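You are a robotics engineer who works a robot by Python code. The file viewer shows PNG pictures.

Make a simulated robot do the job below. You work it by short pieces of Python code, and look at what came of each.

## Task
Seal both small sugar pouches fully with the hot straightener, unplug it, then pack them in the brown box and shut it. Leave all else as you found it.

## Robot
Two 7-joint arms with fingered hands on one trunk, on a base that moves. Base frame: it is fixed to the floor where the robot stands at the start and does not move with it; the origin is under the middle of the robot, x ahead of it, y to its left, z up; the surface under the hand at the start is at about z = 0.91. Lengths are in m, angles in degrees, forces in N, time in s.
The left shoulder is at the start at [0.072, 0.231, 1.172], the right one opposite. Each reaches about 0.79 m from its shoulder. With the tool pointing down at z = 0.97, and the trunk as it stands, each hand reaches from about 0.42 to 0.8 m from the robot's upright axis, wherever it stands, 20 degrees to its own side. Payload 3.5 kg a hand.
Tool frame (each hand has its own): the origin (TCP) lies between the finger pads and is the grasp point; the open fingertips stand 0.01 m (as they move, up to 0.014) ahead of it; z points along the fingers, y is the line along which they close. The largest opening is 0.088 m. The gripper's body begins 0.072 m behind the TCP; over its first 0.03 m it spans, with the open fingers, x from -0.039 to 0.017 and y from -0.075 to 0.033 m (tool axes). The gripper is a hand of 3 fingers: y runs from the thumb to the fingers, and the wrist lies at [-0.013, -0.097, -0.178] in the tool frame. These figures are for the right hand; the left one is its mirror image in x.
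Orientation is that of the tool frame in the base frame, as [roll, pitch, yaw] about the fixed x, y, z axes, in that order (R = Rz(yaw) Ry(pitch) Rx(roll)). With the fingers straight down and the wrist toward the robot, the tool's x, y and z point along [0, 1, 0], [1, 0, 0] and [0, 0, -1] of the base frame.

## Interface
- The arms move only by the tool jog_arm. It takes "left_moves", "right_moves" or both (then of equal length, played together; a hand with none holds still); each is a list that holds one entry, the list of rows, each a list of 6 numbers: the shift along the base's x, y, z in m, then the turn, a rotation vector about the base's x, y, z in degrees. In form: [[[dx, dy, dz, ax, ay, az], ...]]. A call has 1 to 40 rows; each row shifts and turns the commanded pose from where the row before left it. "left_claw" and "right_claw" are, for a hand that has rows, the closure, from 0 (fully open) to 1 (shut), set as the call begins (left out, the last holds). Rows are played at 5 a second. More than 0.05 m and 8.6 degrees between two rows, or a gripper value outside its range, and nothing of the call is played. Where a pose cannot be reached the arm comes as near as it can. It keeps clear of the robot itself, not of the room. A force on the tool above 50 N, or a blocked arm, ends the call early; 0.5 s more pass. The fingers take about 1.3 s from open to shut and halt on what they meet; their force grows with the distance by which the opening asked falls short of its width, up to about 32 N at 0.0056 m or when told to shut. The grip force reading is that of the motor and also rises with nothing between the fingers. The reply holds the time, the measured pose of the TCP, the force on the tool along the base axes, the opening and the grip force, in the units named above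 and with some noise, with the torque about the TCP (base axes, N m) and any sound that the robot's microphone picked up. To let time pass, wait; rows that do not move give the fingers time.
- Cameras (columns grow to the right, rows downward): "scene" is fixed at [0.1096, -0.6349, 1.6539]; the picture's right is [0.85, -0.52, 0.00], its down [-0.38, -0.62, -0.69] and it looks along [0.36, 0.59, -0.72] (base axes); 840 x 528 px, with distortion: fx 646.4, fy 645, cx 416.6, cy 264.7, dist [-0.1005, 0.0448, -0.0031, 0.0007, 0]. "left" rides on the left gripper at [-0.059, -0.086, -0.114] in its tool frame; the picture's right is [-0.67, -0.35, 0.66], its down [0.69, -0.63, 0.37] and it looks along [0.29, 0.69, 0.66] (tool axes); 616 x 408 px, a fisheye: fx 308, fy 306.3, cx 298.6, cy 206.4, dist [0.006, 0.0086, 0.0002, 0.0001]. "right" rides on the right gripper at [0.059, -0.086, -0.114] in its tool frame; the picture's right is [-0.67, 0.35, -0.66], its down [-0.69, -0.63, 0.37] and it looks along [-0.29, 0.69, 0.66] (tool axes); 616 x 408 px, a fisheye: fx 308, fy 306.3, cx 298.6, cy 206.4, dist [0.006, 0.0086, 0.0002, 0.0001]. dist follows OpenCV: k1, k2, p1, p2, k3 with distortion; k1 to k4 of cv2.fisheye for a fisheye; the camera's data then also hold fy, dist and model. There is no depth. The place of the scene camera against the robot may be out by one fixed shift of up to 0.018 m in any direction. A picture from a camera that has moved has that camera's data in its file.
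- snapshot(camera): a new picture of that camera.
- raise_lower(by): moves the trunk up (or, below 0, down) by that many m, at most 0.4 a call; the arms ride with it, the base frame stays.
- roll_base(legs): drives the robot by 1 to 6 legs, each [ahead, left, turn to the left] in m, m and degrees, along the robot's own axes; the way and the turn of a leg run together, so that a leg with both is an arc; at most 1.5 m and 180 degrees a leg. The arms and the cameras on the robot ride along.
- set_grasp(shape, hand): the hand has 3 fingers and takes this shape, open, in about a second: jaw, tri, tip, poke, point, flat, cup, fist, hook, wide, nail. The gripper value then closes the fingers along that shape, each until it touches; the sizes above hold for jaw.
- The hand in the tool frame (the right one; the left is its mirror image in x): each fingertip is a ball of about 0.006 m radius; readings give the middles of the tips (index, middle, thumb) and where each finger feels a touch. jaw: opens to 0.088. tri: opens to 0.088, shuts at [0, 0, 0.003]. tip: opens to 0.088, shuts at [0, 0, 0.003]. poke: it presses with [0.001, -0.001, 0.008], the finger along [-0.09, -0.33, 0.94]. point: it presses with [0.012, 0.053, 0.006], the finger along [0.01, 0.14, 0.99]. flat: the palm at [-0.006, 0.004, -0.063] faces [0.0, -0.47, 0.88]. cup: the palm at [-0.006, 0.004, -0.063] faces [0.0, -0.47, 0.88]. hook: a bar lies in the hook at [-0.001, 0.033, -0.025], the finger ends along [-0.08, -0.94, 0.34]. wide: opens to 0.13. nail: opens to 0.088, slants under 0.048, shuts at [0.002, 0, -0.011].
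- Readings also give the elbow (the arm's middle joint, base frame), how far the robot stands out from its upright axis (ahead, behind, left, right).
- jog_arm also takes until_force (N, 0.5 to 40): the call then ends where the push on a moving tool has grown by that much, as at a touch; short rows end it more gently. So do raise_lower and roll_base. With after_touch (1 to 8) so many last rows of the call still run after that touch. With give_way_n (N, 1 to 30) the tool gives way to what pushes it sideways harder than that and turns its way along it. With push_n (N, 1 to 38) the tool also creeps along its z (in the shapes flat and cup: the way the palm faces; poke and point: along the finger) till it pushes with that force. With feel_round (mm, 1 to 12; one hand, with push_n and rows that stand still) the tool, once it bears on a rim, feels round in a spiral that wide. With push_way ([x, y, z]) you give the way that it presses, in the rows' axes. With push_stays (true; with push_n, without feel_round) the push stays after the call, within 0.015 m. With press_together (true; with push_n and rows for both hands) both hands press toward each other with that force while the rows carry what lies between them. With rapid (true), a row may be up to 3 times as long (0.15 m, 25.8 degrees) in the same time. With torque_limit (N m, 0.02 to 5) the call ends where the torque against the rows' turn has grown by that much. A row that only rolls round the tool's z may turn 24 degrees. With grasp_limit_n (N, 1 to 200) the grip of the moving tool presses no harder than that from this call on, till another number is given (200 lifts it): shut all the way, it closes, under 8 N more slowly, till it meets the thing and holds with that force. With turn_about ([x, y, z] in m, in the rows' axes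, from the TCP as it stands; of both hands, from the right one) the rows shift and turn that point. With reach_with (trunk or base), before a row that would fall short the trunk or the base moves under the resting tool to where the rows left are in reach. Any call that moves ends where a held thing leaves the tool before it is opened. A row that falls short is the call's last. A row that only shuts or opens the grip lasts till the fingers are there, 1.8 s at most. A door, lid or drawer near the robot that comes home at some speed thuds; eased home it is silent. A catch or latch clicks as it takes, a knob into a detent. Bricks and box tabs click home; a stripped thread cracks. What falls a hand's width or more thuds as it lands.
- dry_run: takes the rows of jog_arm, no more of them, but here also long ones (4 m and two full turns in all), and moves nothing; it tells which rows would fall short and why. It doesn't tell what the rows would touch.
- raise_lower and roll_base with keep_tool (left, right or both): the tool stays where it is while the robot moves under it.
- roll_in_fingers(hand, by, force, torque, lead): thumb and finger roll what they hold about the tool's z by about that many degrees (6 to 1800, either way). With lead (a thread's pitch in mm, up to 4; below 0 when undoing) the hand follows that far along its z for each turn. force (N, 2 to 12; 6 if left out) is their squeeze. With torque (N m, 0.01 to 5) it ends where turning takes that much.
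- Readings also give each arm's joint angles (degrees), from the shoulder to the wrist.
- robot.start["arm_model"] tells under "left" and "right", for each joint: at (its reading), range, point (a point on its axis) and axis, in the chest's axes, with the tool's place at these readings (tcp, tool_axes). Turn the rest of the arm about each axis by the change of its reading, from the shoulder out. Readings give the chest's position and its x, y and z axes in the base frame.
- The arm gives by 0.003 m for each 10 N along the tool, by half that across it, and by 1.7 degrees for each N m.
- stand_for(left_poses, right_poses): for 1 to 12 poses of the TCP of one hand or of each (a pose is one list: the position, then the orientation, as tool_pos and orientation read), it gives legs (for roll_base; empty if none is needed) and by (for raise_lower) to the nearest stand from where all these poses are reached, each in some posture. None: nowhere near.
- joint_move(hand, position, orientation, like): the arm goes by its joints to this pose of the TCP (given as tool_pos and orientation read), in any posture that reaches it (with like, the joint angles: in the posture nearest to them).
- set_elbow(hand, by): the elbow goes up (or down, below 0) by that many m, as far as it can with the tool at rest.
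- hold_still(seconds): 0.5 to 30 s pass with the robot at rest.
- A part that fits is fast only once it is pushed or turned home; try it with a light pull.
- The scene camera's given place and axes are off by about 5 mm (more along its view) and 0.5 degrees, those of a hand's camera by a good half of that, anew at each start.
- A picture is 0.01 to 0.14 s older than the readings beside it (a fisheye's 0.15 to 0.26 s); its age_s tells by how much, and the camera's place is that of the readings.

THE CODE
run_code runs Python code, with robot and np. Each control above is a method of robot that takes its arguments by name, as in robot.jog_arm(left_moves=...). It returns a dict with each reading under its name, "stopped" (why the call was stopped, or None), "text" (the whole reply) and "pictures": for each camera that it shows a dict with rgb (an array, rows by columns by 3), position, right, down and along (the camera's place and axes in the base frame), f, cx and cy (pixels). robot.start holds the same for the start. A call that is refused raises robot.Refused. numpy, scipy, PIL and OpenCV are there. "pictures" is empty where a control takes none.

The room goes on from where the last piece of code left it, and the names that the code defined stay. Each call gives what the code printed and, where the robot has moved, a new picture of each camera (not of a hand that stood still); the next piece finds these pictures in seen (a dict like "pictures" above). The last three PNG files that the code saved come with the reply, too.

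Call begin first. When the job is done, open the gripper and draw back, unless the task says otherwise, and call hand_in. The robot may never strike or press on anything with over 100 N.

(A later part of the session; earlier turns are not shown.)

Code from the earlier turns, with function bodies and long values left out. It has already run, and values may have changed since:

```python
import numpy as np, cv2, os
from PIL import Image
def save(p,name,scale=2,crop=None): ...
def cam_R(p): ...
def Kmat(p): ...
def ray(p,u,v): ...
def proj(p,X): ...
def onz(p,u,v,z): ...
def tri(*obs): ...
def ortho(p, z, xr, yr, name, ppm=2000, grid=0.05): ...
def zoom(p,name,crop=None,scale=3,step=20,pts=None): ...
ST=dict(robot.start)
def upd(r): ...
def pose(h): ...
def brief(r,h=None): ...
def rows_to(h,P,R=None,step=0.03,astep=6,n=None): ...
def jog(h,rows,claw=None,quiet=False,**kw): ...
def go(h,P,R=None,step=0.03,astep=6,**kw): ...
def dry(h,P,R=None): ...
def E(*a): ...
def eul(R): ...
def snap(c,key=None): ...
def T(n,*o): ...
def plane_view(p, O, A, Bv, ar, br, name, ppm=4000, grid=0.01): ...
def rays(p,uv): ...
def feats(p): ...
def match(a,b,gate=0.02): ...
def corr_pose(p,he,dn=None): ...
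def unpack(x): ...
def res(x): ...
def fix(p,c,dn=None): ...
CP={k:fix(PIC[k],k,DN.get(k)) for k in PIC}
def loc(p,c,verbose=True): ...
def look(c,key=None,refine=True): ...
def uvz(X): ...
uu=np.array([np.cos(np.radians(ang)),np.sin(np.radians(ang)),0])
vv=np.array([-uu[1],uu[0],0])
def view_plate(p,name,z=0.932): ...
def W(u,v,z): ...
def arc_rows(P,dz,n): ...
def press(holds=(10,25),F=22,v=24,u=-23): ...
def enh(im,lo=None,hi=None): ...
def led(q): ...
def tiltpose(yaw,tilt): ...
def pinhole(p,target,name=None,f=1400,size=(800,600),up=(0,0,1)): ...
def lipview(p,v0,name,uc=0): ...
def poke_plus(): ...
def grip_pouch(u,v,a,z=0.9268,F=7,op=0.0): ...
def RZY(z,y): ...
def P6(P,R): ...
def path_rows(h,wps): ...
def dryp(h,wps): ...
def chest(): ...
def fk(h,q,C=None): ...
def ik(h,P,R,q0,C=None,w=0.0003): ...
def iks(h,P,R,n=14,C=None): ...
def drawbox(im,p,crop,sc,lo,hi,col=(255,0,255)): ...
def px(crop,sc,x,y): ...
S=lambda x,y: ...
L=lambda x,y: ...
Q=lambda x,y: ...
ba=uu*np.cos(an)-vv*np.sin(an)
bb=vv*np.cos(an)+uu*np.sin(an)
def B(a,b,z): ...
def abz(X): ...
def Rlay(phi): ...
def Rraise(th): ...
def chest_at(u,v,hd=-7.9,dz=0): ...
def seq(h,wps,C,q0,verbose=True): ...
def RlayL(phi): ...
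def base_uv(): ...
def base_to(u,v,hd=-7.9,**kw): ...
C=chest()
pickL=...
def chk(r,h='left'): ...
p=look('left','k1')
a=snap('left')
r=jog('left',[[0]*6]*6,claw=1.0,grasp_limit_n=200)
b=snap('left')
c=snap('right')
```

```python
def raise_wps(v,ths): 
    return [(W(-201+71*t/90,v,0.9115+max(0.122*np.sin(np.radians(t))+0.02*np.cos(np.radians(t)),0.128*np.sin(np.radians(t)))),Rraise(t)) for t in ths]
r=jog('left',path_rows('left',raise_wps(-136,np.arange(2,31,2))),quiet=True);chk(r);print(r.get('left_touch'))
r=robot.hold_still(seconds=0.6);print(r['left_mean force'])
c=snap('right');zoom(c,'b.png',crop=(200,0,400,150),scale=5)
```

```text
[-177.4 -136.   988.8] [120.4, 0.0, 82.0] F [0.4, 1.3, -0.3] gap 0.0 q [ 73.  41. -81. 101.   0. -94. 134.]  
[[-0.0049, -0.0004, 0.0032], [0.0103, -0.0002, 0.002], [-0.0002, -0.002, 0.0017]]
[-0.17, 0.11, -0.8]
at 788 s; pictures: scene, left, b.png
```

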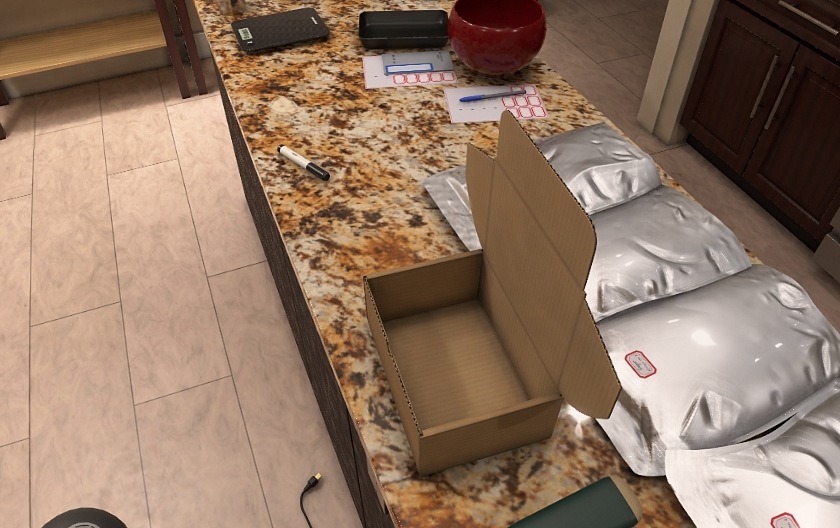

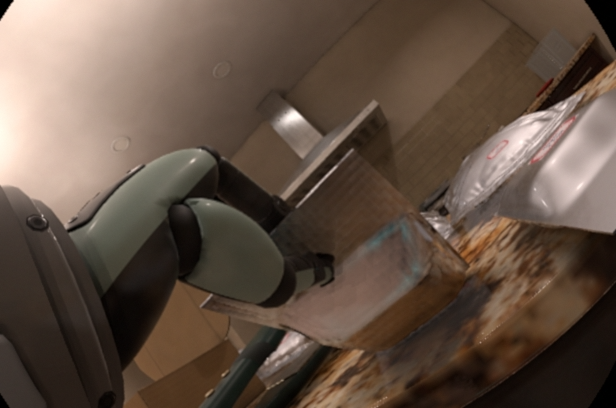

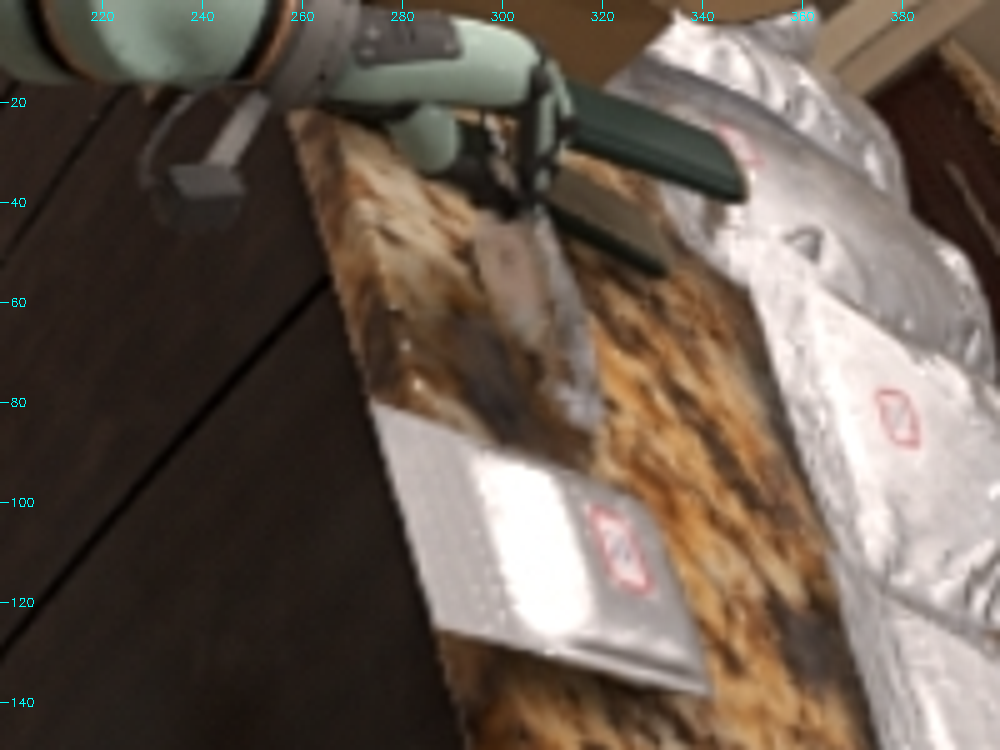

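```python
r=jog('left',path_rows('left',raise_wps(-136,np.arange(32,91,2))),quiet=True);chk(r);print(r.get('left_touch'))
r=go('left',W(-130,-136,1.06),Rraise(90),step=0.005,quiet=True);chk(r);print(r.get('left_touch'))
r=robot.hold_still(seconds=1.5);print(r['left_mean force'])
c=look('right','k2r');zoom(c,'b.png',crop=(200,0,400,150),scale=5)
```

```text
[-128.  -136.6 1038. ] [179.7, 0.2, 82.1] F [-0.6, -0.5, -2.8] gap 0.0 q [ 97.  35. -70.  64.  88. -84.  76.]  
[[-0.005, 0.0002, 0.0028], [0.0097, -0.0004, 0.0019], [-0.0003, -0.0004, 0.0022]]
[-129.6 -135.5 1062.4] [-179.8, 0.0, 82.0] F [0.9, 0.3, -1.9] gap 0.0 q [ 99.  35. -69.  62.  91. -86.  75.]  
[[-0.0046, 0.0008, 0.0032], [0.0098, -0.0002, 0.0024], [0.0006, -0.0005, 0.0018]]
[-0.2, -0.12, -2.02]
loc 102 [ 0.3 -1.2  0.2] [-0.13 -0.06 -0.19]
at 798 s; pictures: scene, left, b.png
```

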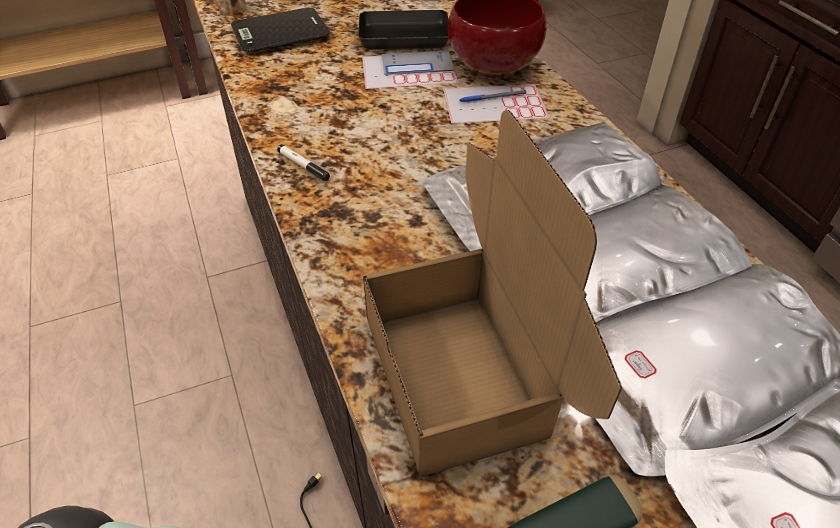

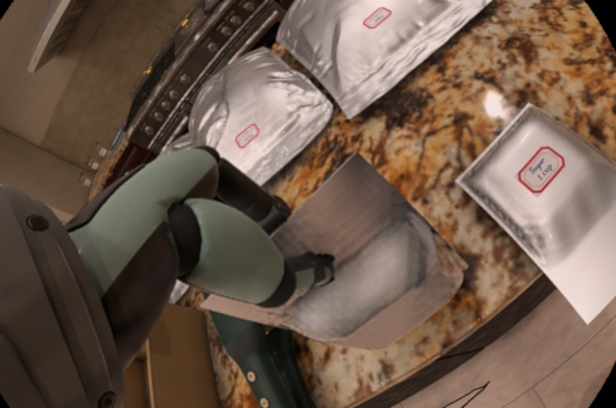

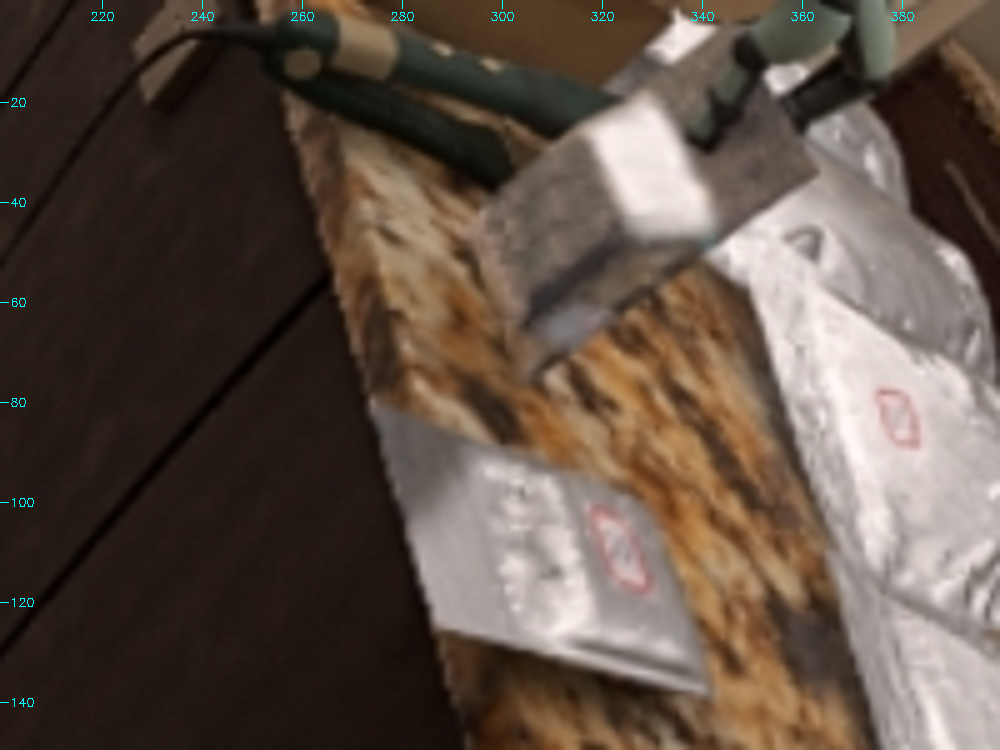

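```python
r=go('left',W(-140,-136,1.16),Rraise(90),step=0.008,quiet=True);chk(r)
r=base_to(-720,-120,keep_tool='left');chk(r)
r=go('left',W(-130,-60,1.17),E(180,0,60),step=0.01,astep=3,quiet=True);chk(r)
r=base_to(-630,-20,keep_tool='left');chk(r);print(r.get('left_touch'))
wps=[(W(-120,100,1.17),E(180,0,25)),(B(-40,-20,1.16),RlayL(20)),(B(5,-5,1.14),RlayL(30)),(B(5,10,1.03),RlayL(35)),(B(5,-25,0.985),RlayL(60)),(B(5,-35,1.0),RlayL(75))]
dryp('left',wps);seq('left',wps,chest(),ST['left_joint angles']);
```

```text
[-140.9 -134.7 1159.4] [-179.8, 0.0, 82.0] F [0.7, -0.6, -2.0] gap 0.0 q [109.  36. -66.  57. 101. -96.  74.]  
base [-720.  -124.9   -7.6] None []
[-141.1 -134.6 1159.5] [-179.9, -0.1, 82.3] F [-1.1, -0.5, -2.1] gap 0.0 q [ 114.   34.  -71.   76.  106. -105.  100.]  
[-131.2  -60.3 1170.4] [-179.9, -0.1, 60.2] F [-0.1, 0.3, -2.4] gap 0.0 q [104.  47. -59.  82. 108. -96.  66.]  
base [-630.8  -14.7   -7.9] None []
[-131.3  -60.1 1169.5] [-179.9, -0.1, 59.9] F [-0.4, 0.6, -1.4] gap 0.0 q [ 113.   40.  -65.   94.  110. -100.   90.]  
[[-0.0056, 0.0, 0.0025], [0.0103, -0.0005, 0.0022], [0.0, -0.0011, 0.0022]]
every row is in reach
left fingertips at the last pose, as now bent (base frame): [[0.397, -0.254, 0.997], [0.412, -0.258, 0.997], [0.402, -0.255, 1.005]]
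[  88.   58.  -38.   96.  127. -102.   34.] err 0.000 elbow [-307.  384. 1196.] wrist [-162.  188. 1348.]
[  97.   56.  -48.   56.  160. -148.   -7.] err 0.000 elbow [-300.  364. 1228.] wrist [ -53.  301. 1360.]
[ 101.   44.  -49.   36.  142. -149.  -20.] err 0.000 elbow [-275.  304. 1234.] wrist [ -10.  277. 1342.]
[  85.   47.  -46.   52.  125. -134.  -26.] err 0.000 elbow [-281.  341. 1160.] wrist [ -10.  274. 1231.]
[  84.   39.  -59.   60.  110. -136.  -12.] err 0.000 elbow [-268.  304. 1135.] wrist [ -22.  157. 1158.]
[  88.   34.  -68.   58.  110. -145.   -3.] err 0.000 elbow [-260.  274. 1142.] wrist [ -27.  106. 1140.]
at 810 s; pictures: scene, right, left
```

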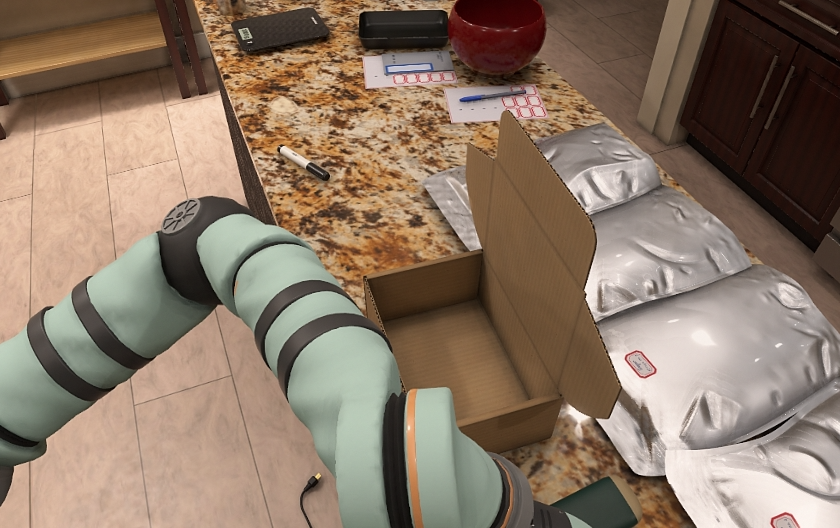

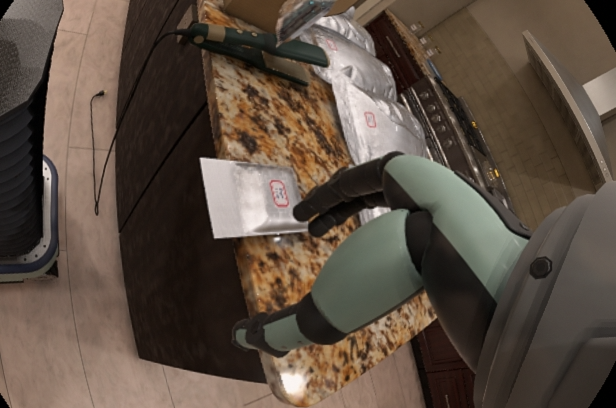

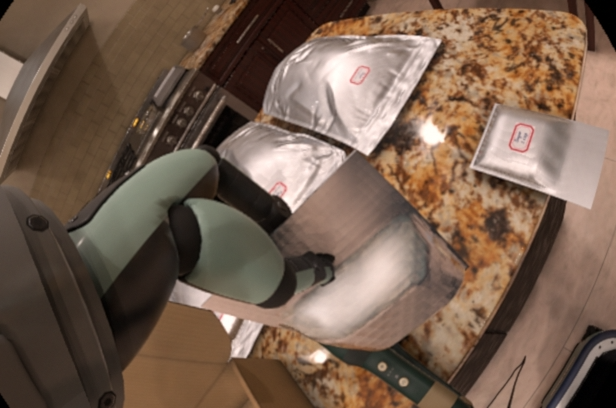

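```python
for P,R in [(W(-120,100,1.17),E(180,0,25)),(B(-40,-20,1.16),RlayL(20)),(B(-10,-5,1.14),RlayL(30))]:
    r=go('left',P,R,step=0.008,astep=2.5,quiet=True)
    if not chk(r): break
print(r.get('left_touch'))
r=go('right',W(-260,-60,1.12),E(180,0,150),step=0.02,astep=5,quiet=True);chk(r,'right')
r=robot.hold_still(seconds=0.6);print(r['left_mean force'],abz(pose('left')[0]))
c=look('right','k3r');zoom(c,'b.png',crop=(250,0,616,260),scale=3.5)
```

```text
[-118.3   99.8 1171. ] [180.0, 0.3, 25.1] F [0.0, 0.6, -0.4] gap 0.0 q [ 91.  61. -44.  96. 129. -96.  31.]  
[ -69.2  272.4 1158.8] [-160.0, -0.1, -13.7] F [-0.7, 0.2, -1.5] gap 0.0 q [  98.   58.  -53.   57.  160. -143.  -11.]  
[ -37.   285.  1138.9] [-150.1, 0.2, -13.6] F [0.6, 0.0, -2.4] gap 0.0 q [ 100.   50.  -54.   47.  148. -146.  -16.]  
[[-0.0055, -0.0008, 0.0029], [0.0085, -0.0005, 0.0037], [-0.001, -0.0024, 0.0019]]
[-258.2  -60.4 1119.9] [-179.7, 0.0, 150.1] F [0.1, -0.5, -0.5] gap 0.0649 q [ 84.  52. -37. 126. 123. -99.  54.]  
[-0.03, 0.24, -2.17] [  -9.3   -2.9 1139.3]
loc 1141 [ 0.8 -0.4 -0.1] [ 0.   -0.09  0.11]
at 825 s; pictures: scene, right, left, b.png
```

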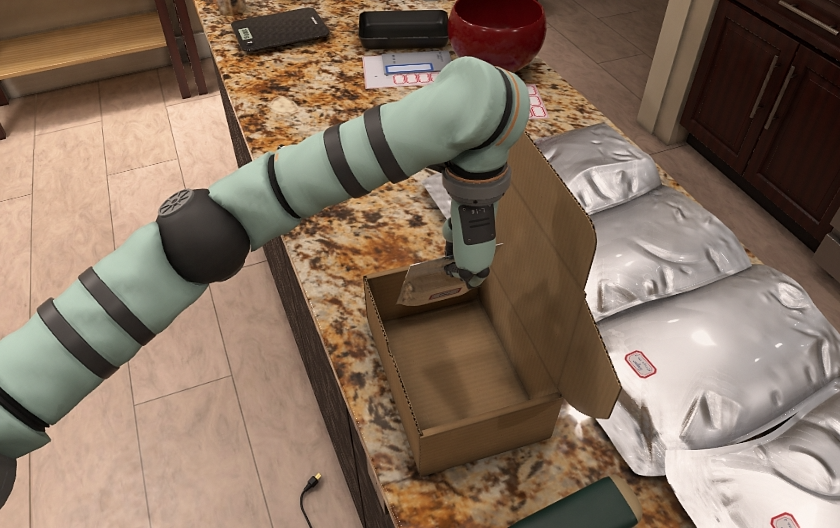

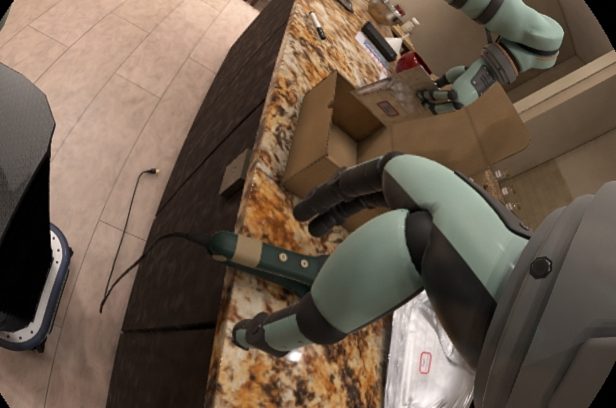

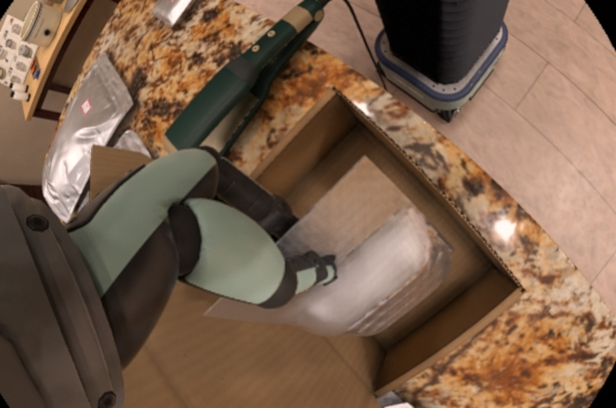

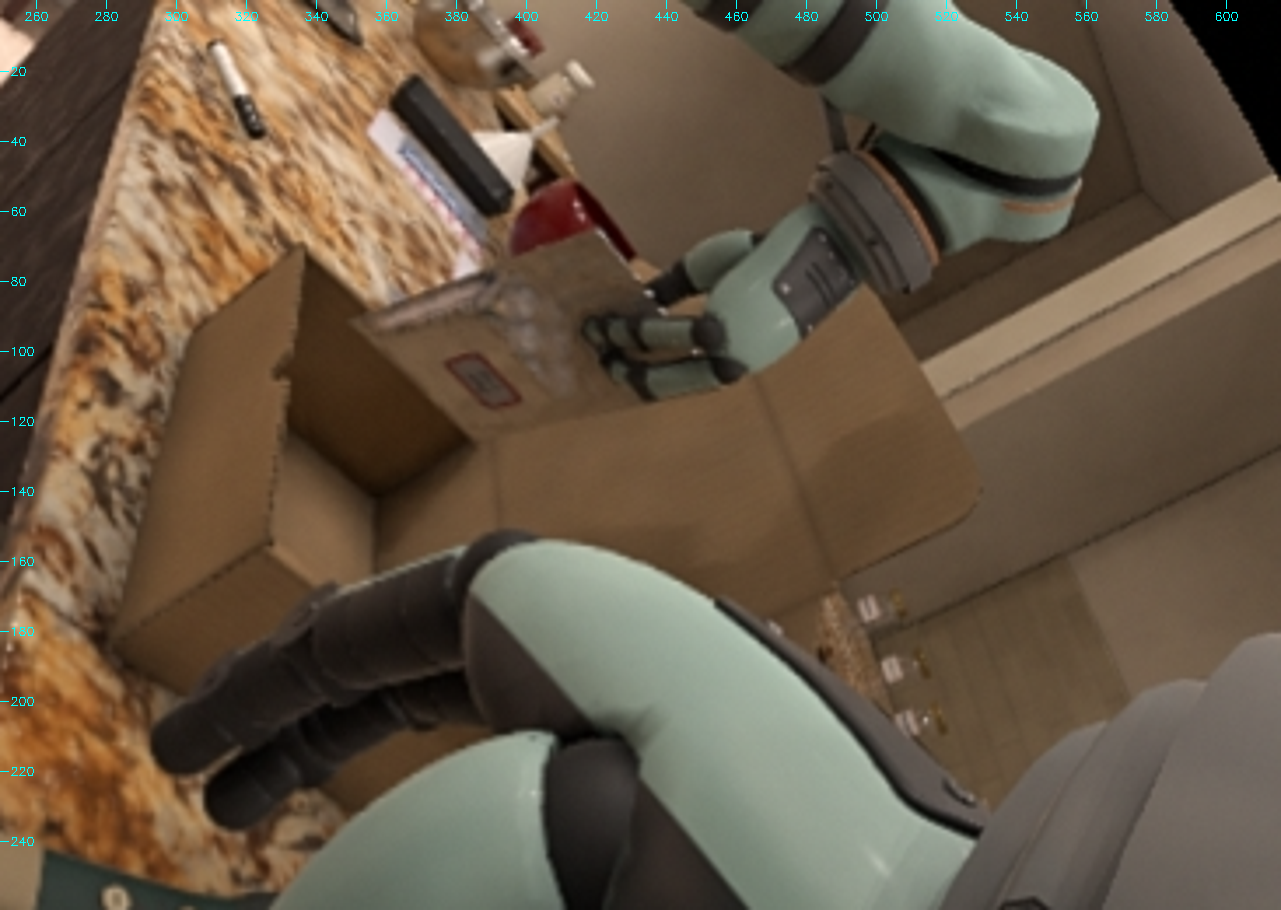

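```python
ps=fix(snap('scene','s6'),'s');CP['s6']=ps
X,e=tri((ps,397,304),(CP['k3r'],350.0,91));print('bottom front corner',abz(X),e)
P,R=pose('left');print('in tool',R.inv().apply(X-P))
pts=fk('left',ST['left_joint angles'])[2];print([abz(x) for x in pts[3:]])
pl=look('left','k3l');zoom(pl,'a.png',scale=2,step=40,pts=[X,P+R.apply([-0.0525,0,0.127]),P+R.apply([-0.0525,0,-0.033]),P+R.apply([0.0525,0,-0.033])])
```

```text
bottom front corner [ -61.7   54.  1026.5] [[-0.7, -0.2], [0.2, 0.5]]
in tool [-0.0526  0.007   0.1261]
[array([-261.5,   25.6, 1232.6]), array([-171.9,   34.7, 1265.7]), array([   1.9,   -4.6, 1343.4]), array([   1.9,  -11.5, 1288.9])]
loc 1141 [-0.1  2.8 -0.6] [-0.06  0.05 -0.03]
at 825 s; pictures: a.png
```

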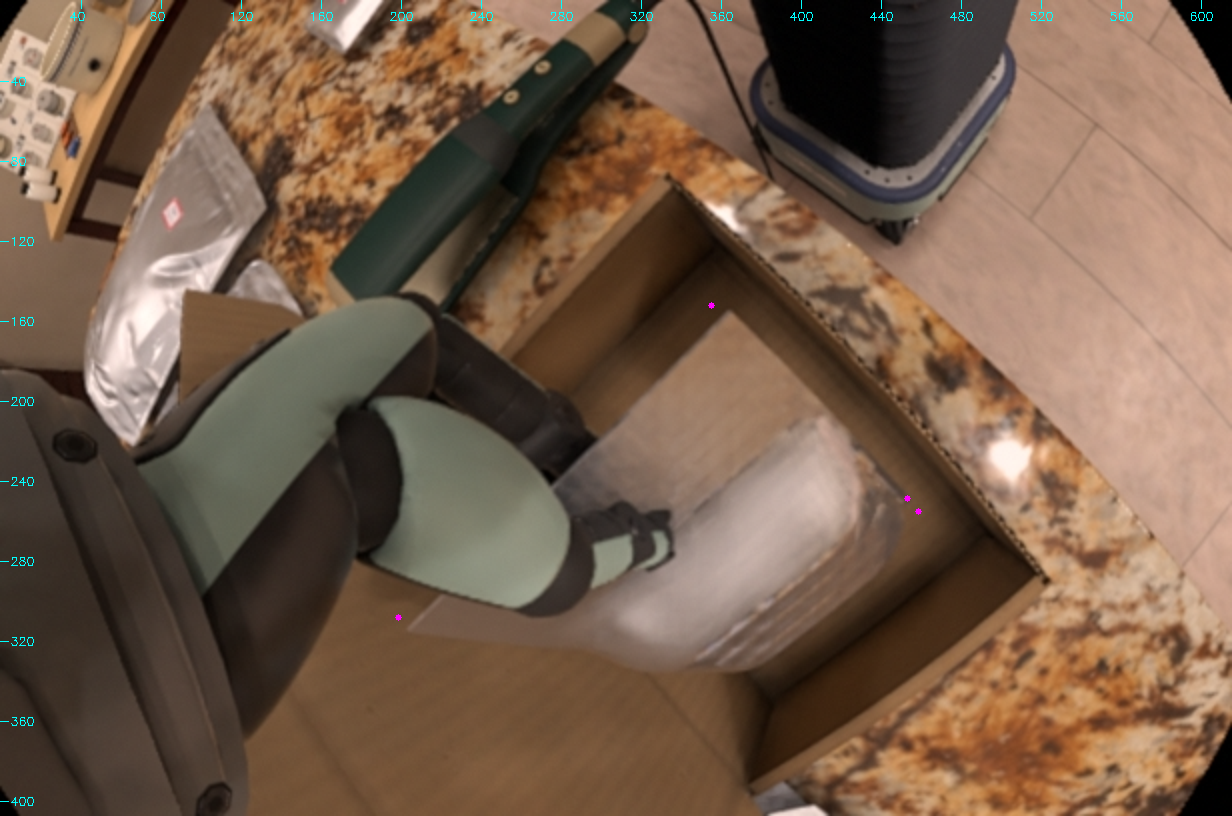

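```python
def lay_pose(phi,zf=0.9135,bend=88,a=7,up=0.0):
    th=np.radians(90-phi+3)
    return B(a,bend-128*np.cos(th),zf+up+max(0.120*np.sin(th)+0.015*np.cos(th),0.128*np.sin(th))),RlayL(phi)
r=go('left',B(7,0,1.10),RlayL(35),step=0.006,astep=2,quiet=True,until_force=3);chk(r)
P,R=lay_pose(40,up=0.02);print(abz(P))
r=go('left',P,R,step=0.005,astep=2,quiet=True,until_force=3);chk(r)
P,R=lay_pose(50,up=0.008);print(abz(P))
r=go('left',P,R,step=0.004,astep=2,quiet=True,until_force=3);chk(r)
r=robot.hold_still(seconds=0.8);print(r['left_mean force'],abz(pose('left')[0]))
c=look('right','k4r');zoom(c,'b.png',crop=(250,0,616,260),scale=3.5)
```

```text
[ -20.1  284.5 1098.7] [-145.2, 0.1, -13.4] F [-0.2, 0.0, -1.4] gap 0.0 q [  96.   47.  -53.   46.  136. -141.  -21.]  
[   7.    11.  1038.4]
[ -19.1  299.6 1038.6] [-139.9, -0.1, -13.4] F [0.3, 0.1, -2.3] gap 0.0 q [  87.   47.  -50.   54.  125. -136.  -23.]  
[   7.    -5.6 1014.3]
[ -22.6  282.3 1014.6] [-130.1, 0.0, -13.5] F [0.4, -0.2, -2.2] gap 0.0 q [  86.   44.  -55.   59.  118. -135.  -17.]  
[0.24, 0.06, -1.98] [   5.    -5.7 1014.6]
loc 1203 [ 0.9 -0.6 -0.3] [ 0.03 -0.1   0.11]
at 834 s; pictures: scene, left, b.png
```

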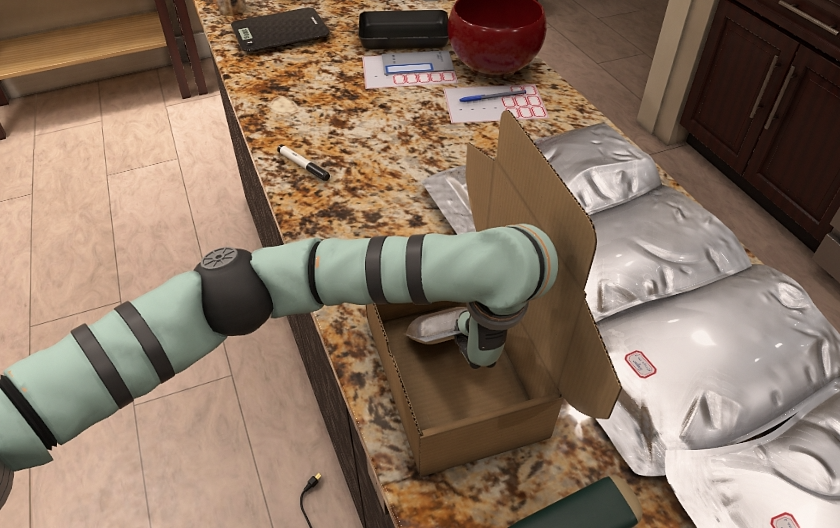

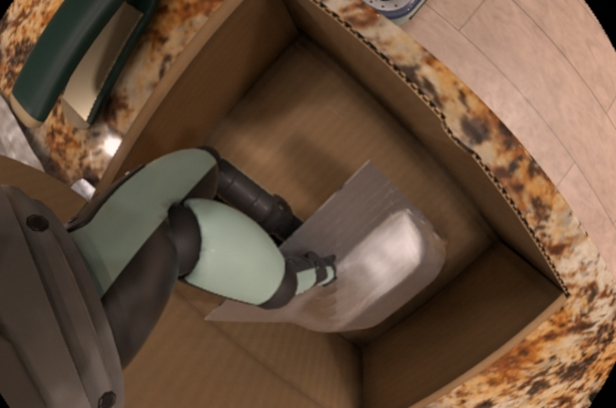

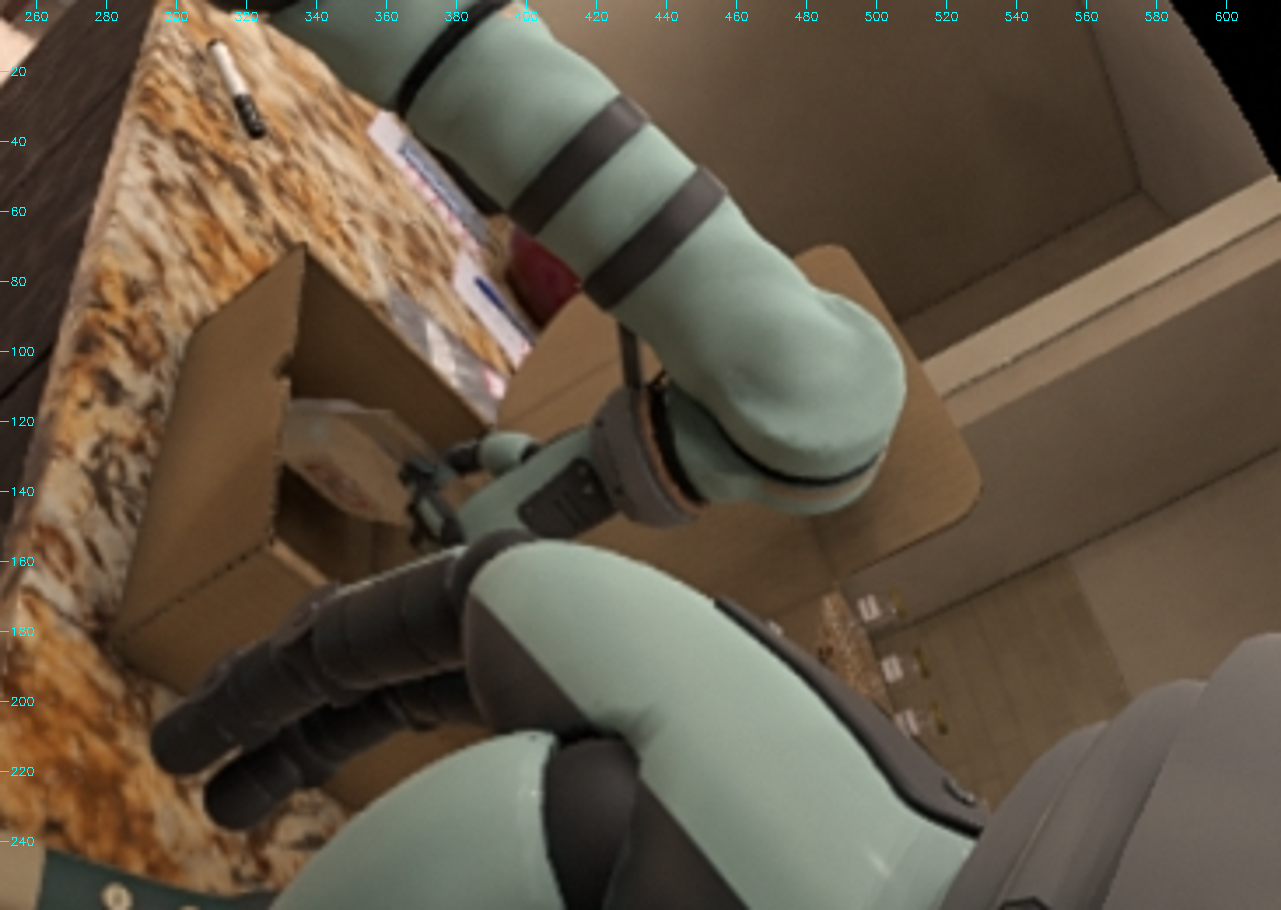

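```python
P,R=lay_pose(56,up=-0.006);print(abz(P))
r=go('left',P,R,step=0.003,astep=1.5,quiet=True,until_force=4);chk(r)
r=robot.hold_still(seconds=0.8);print(r['left_mean force'],abz(pose('left')[0]))
r=jog('left',[[0]*6]*4,claw=0.8,quiet=True);chk(r);print(r.get('left_touch'),r['left_mean force'])
a=snap('left')
r=go('left',B(7,-30,0.968),RlayL(42),step=0.003,astep=1.5,quiet=True,until_force=4);chk(r);print(r.get('left_touch'))
b=snap('left')
Image.fromarray(np.hstack([a['rgb'],b['rgb']])).save('a.png')
```

```text
[  7.  -14.2 991.7]
[-20.7 272.5 994.3] [-123.6, -0.1, -13.4] F [0.9, 0.3, -1.3] gap 0.0 q [  85.   42.  -58.   60.  113. -134.  -15.]  
[0.15, -0.71, -1.23] [  7.9 -15.2 994.3]
[-20.8 272.5 994.5] [-123.6, -0.1, -13.3] F [-0.1, 0.3, -0.5] gap 0.0186 q [  85.   42.  -58.   60.  113. -134.  -15.]  
[[-0.0049, 0.0091, 0.0025], None, None] [0.02, -0.54, -0.57]
[-21.3 259.4 966.9] [-138.2, 0.0, -13.6] F [-0.7, 0.0, -0.1] gap 0.0194 q [  81.   42.  -51.   59.  115. -127.  -22.]  
[[-0.0077, 0.023, -0.0272], None, None]
at 842 s; pictures: scene, left, a.png
```

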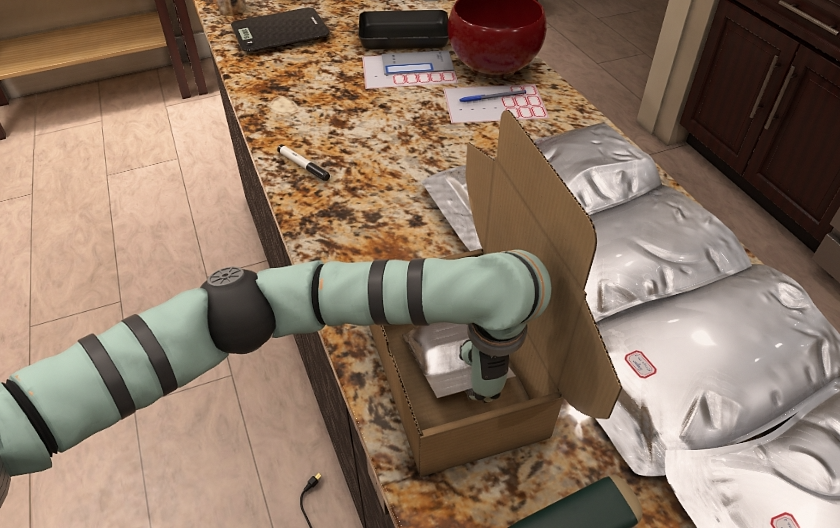

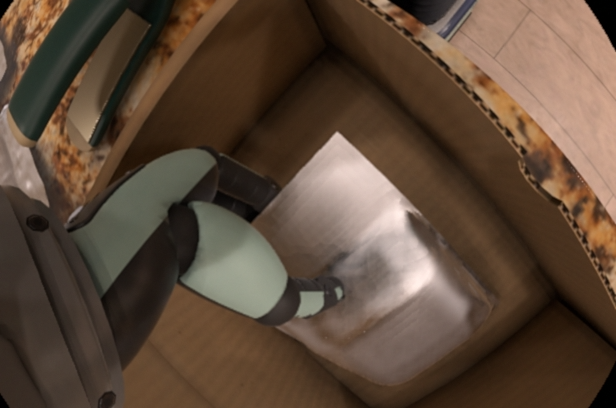

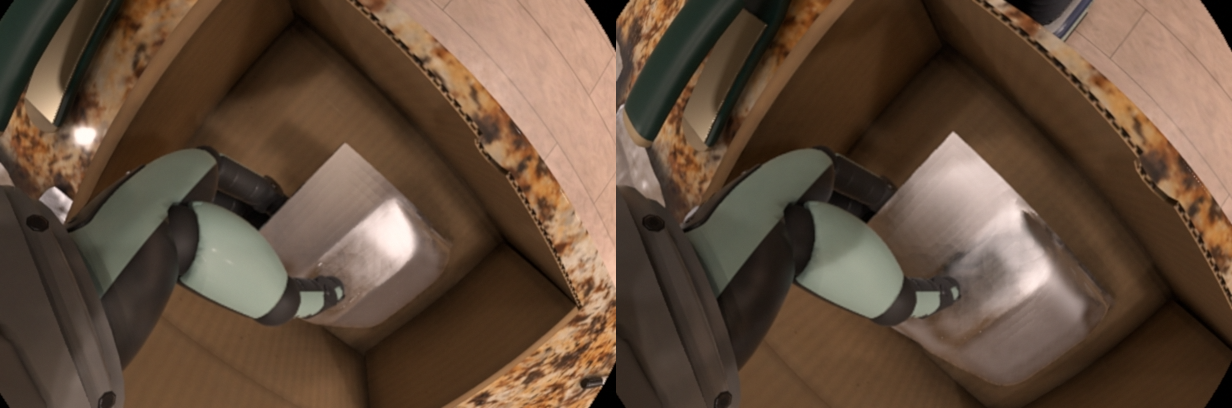

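```python
for P,R in [(B(7,-43,0.948),RlayL(27)),(B(7,-57,0.944),RlayL(7))]:
    r=go('left',P,R,step=0.003,astep=1.5,quiet=True,until_force=3);ok=chk(r);print(r.get('left_touch'),abz(pose('left')[0]))
    if not ok: break
```

```text
[-26.  244.3 947.9] [-152.8, -0.1, -13.6] F [-0.3, -0.3, -0.3] gap 0.0176 q [  76.   43.  -44.   57.  119. -120.  -29.]  
[[-0.0055, 0.0203, -0.0186], None, [-0.0021, -0.018, 0.0104]] [  5.3 -43.8 947.9]
[-24.1 235.5 947.8] [-166.0, -0.2, -13.5] F [-0.4, -0.3, 2.8] gap 0.0194 q [  74.   43.  -38.   53.  126. -118.  -36.] stopped in row 12 (left hand): the force on the tool changed by as much as was asked; the commanded pose now lies on the row's line, as far along as the tool got 
[[-0.0048, 0.0176, -0.0052], [0.008, 0.0178, -0.0055], [-0.0018, -0.0189, 0.0092]] [  8.  -52.3 947.8]
at 848 s; pictures: scene, left
```

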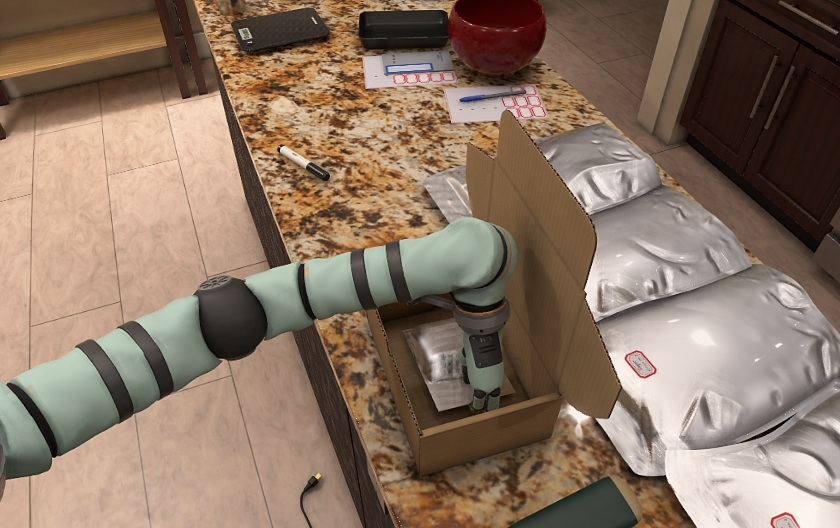

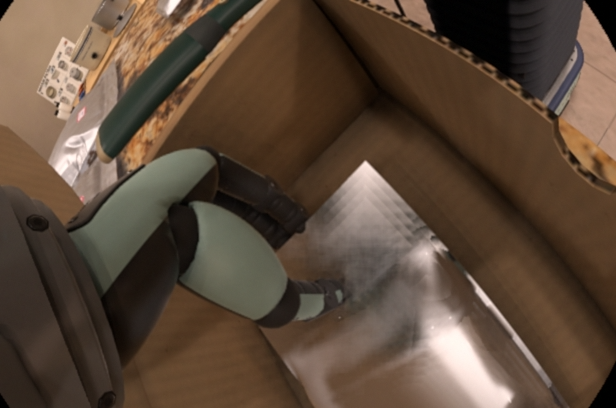

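```python
P,R=pose('left')
r=jog('left',[[0,0,0.001,0,0,0]]*3+[[0]*6]*3,claw=0.62,quiet=True);chk(r);print(r.get('left_touch'),r['left_mean force'])
a=snap('left')
r=go('left',B(7,-50,0.975),R,step=0.004,quiet=True,until_force=3);chk(r);print(r.get('left_touch'))
r=go('left',B(0,-35,1.08),RlayL(25),step=0.01,quiet=True);chk(r)
robot.hold_still(seconds=0.5)
pl=look('left','k5l')
plane_view(pl,B(0,0,0.929),-bb,ba,(-0.14,0.14),(-0.1,0.1),'a.png',ppm=4000)
```

```text
[-25.1 235.8 949.5] [-166.6, -0.3, -13.6] F [-0.6, -0.2, -0.5] gap 0.0312 q [  74.   43.  -37.   53.  126. -118.  -35.]  
[None, [0.0097, 0.02, -0.0017], None] [-0.06, -0.59, -0.59]
[-24.2 238.5 975. ] [-166.1, -0.4, -13.6] F [-0.4, 0.3, -0.1] gap 0.0318 q [  76.   44.  -38.   53.  129. -121.  -33.]  
None
[ -31.3  253.4 1080. ] [-155.1, 0.3, -13.2] F [0.4, 1.0, 0.2] gap 0.0318 q [  91.   48.  -47.   52.  140. -137.  -18.]  
loc 682 [-0.9  3.1  0. ] [-0.05  0.07  0.06]
at 854 s; pictures: scene, left, a.png
```

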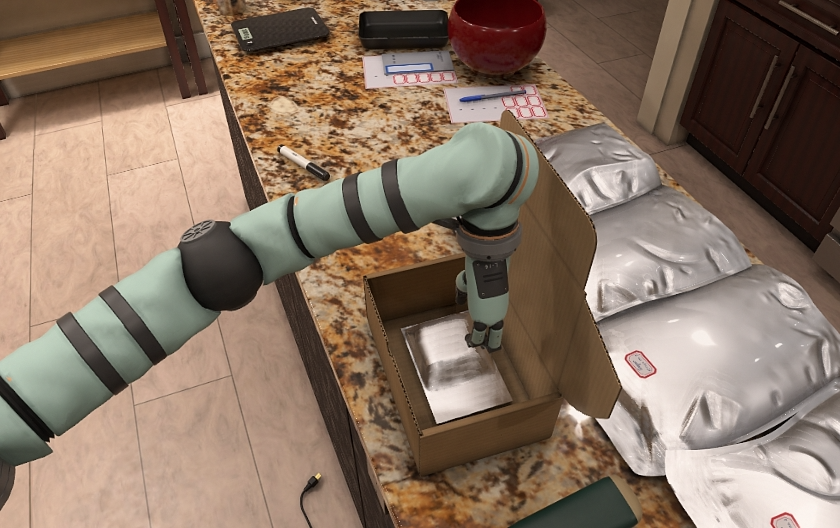

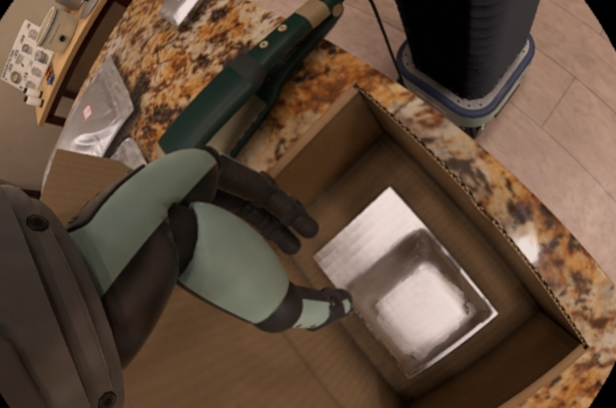

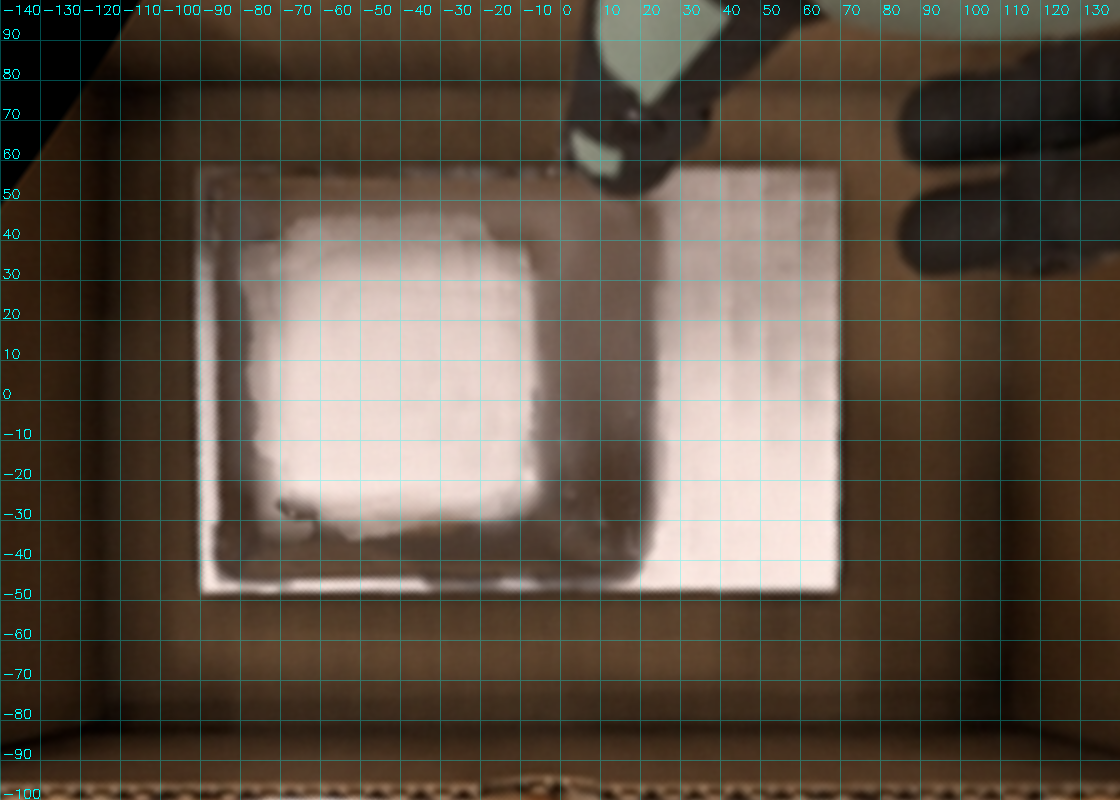

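```python
r=go('right',W(-300,-400,1.12),E(180,0,125),step=0.025,astep=6,quiet=True);chk(r,'right')
for P,R in [(B(-40,-25,1.13),RlayL(20)),(W(-170,180,1.14),E(180,0,30)),(W(-200,150,1.12),E(180,0,70))]:
    r=go('left',P,R,step=0.02,astep=5,quiet=True);chk(r)
base_to(-811,-20);base_to(-811,-360)
print(uvz(pose('left')[0]),uvz(pose('right')[0]))
pickL=[(W(-330,-205,1.12),E(180,0,70)),(W(-300,-281,1.0),Rraise(45)),(W(-290,-281,0.932),Rraise(0))]
dryp('left',pickL+[(W(-203,-281,0.931),Rraise(0))]);
```

```text
[-298.8 -400.9 1120. ] [-179.9, 0.0, 124.9] F [1.2, 0.8, -0.2] gap 0.0649 q [   3.   79.   47.  121.  149. -117.   30.]  
[ -68.2  266.6 1129.4] [-159.7, 0.1, -13.7] F [0.6, -0.3, 0.8] gap 0.0318 q [  93.   57.  -48.   61.  155. -140.  -11.]  
[-171.5  179.7 1140.6] [179.7, -0.1, 29.8] F [-0.2, 0.7, -0.3] gap 0.0318 q [ 76.  78. -35. 112. 131. -91.  31.]  
[-199.2  150.8 1120.4] [-179.8, -0.1, 70.7] F [-1.0, 0.4, -0.1] gap 0.0318 q [  92.   79.  -52.  131.  113. -101.   96.]  
base [-816.1  -21.8   -8. ] None []
base [-803.8 -359.9   -8. ] None []
[-374.7 -189.5 1119.5] [-475.3 -740.2 1119.8]
every row is in reach
left fingertips at the last pose, as now bent (base frame): [[0.155, -0.766, 0.954], [0.156, -0.752, 0.953], [0.155, -0.761, 0.908]]
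at 869 s; pictures: scene, right, left
```

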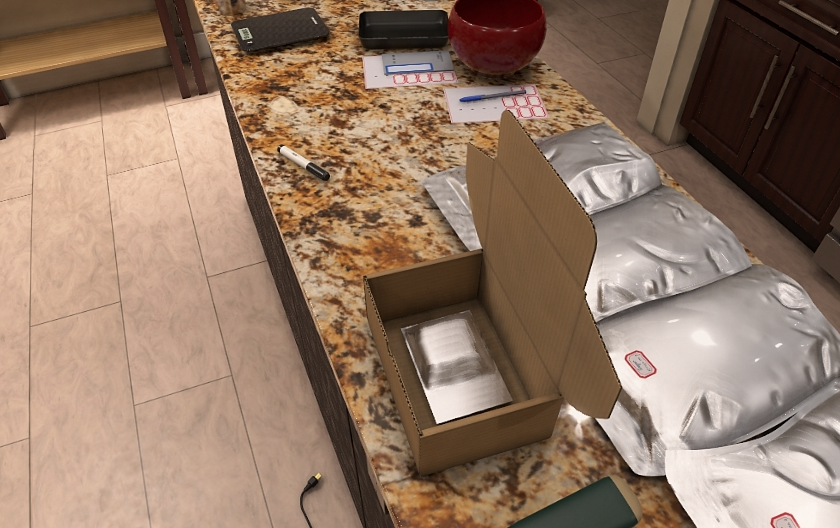

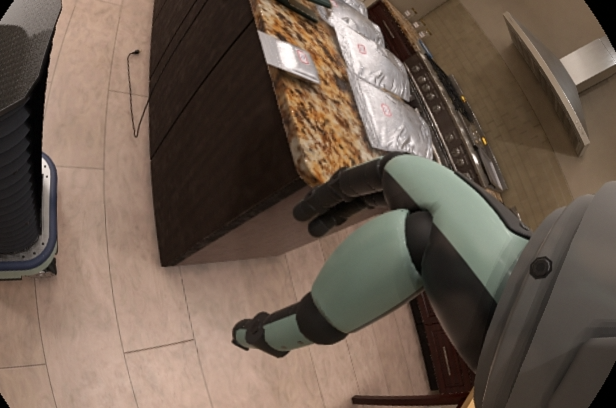

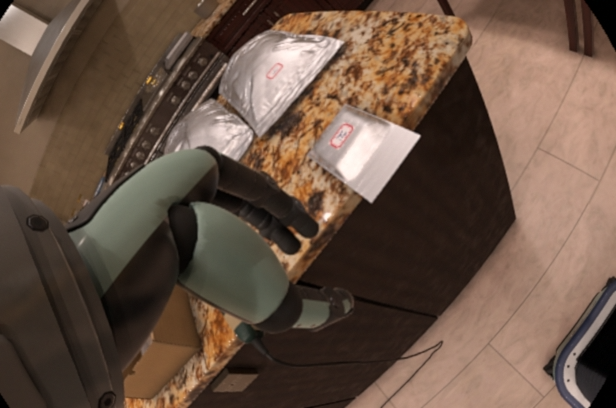

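```python
pl=look('left','k6l')
a=zoom(pl,None,crop=(300,90,440,215),scale=6,step=20)
b=plane_view(pl,W(0,0,0.932),-vv,uu,(0.21,0.35),(-0.25,-0.06),None,ppm=3950,grid=0)
h=min(a.shape[0],b.shape[0]);Image.fromarray(np.hstack([a[:h],enh(b,100,230)[:h]])).save('a.png')
```

```text
loc 676 [-1.   1.4  0.5] [-0.14  0.04  0.01]
at 869 s; pictures: a.png
```

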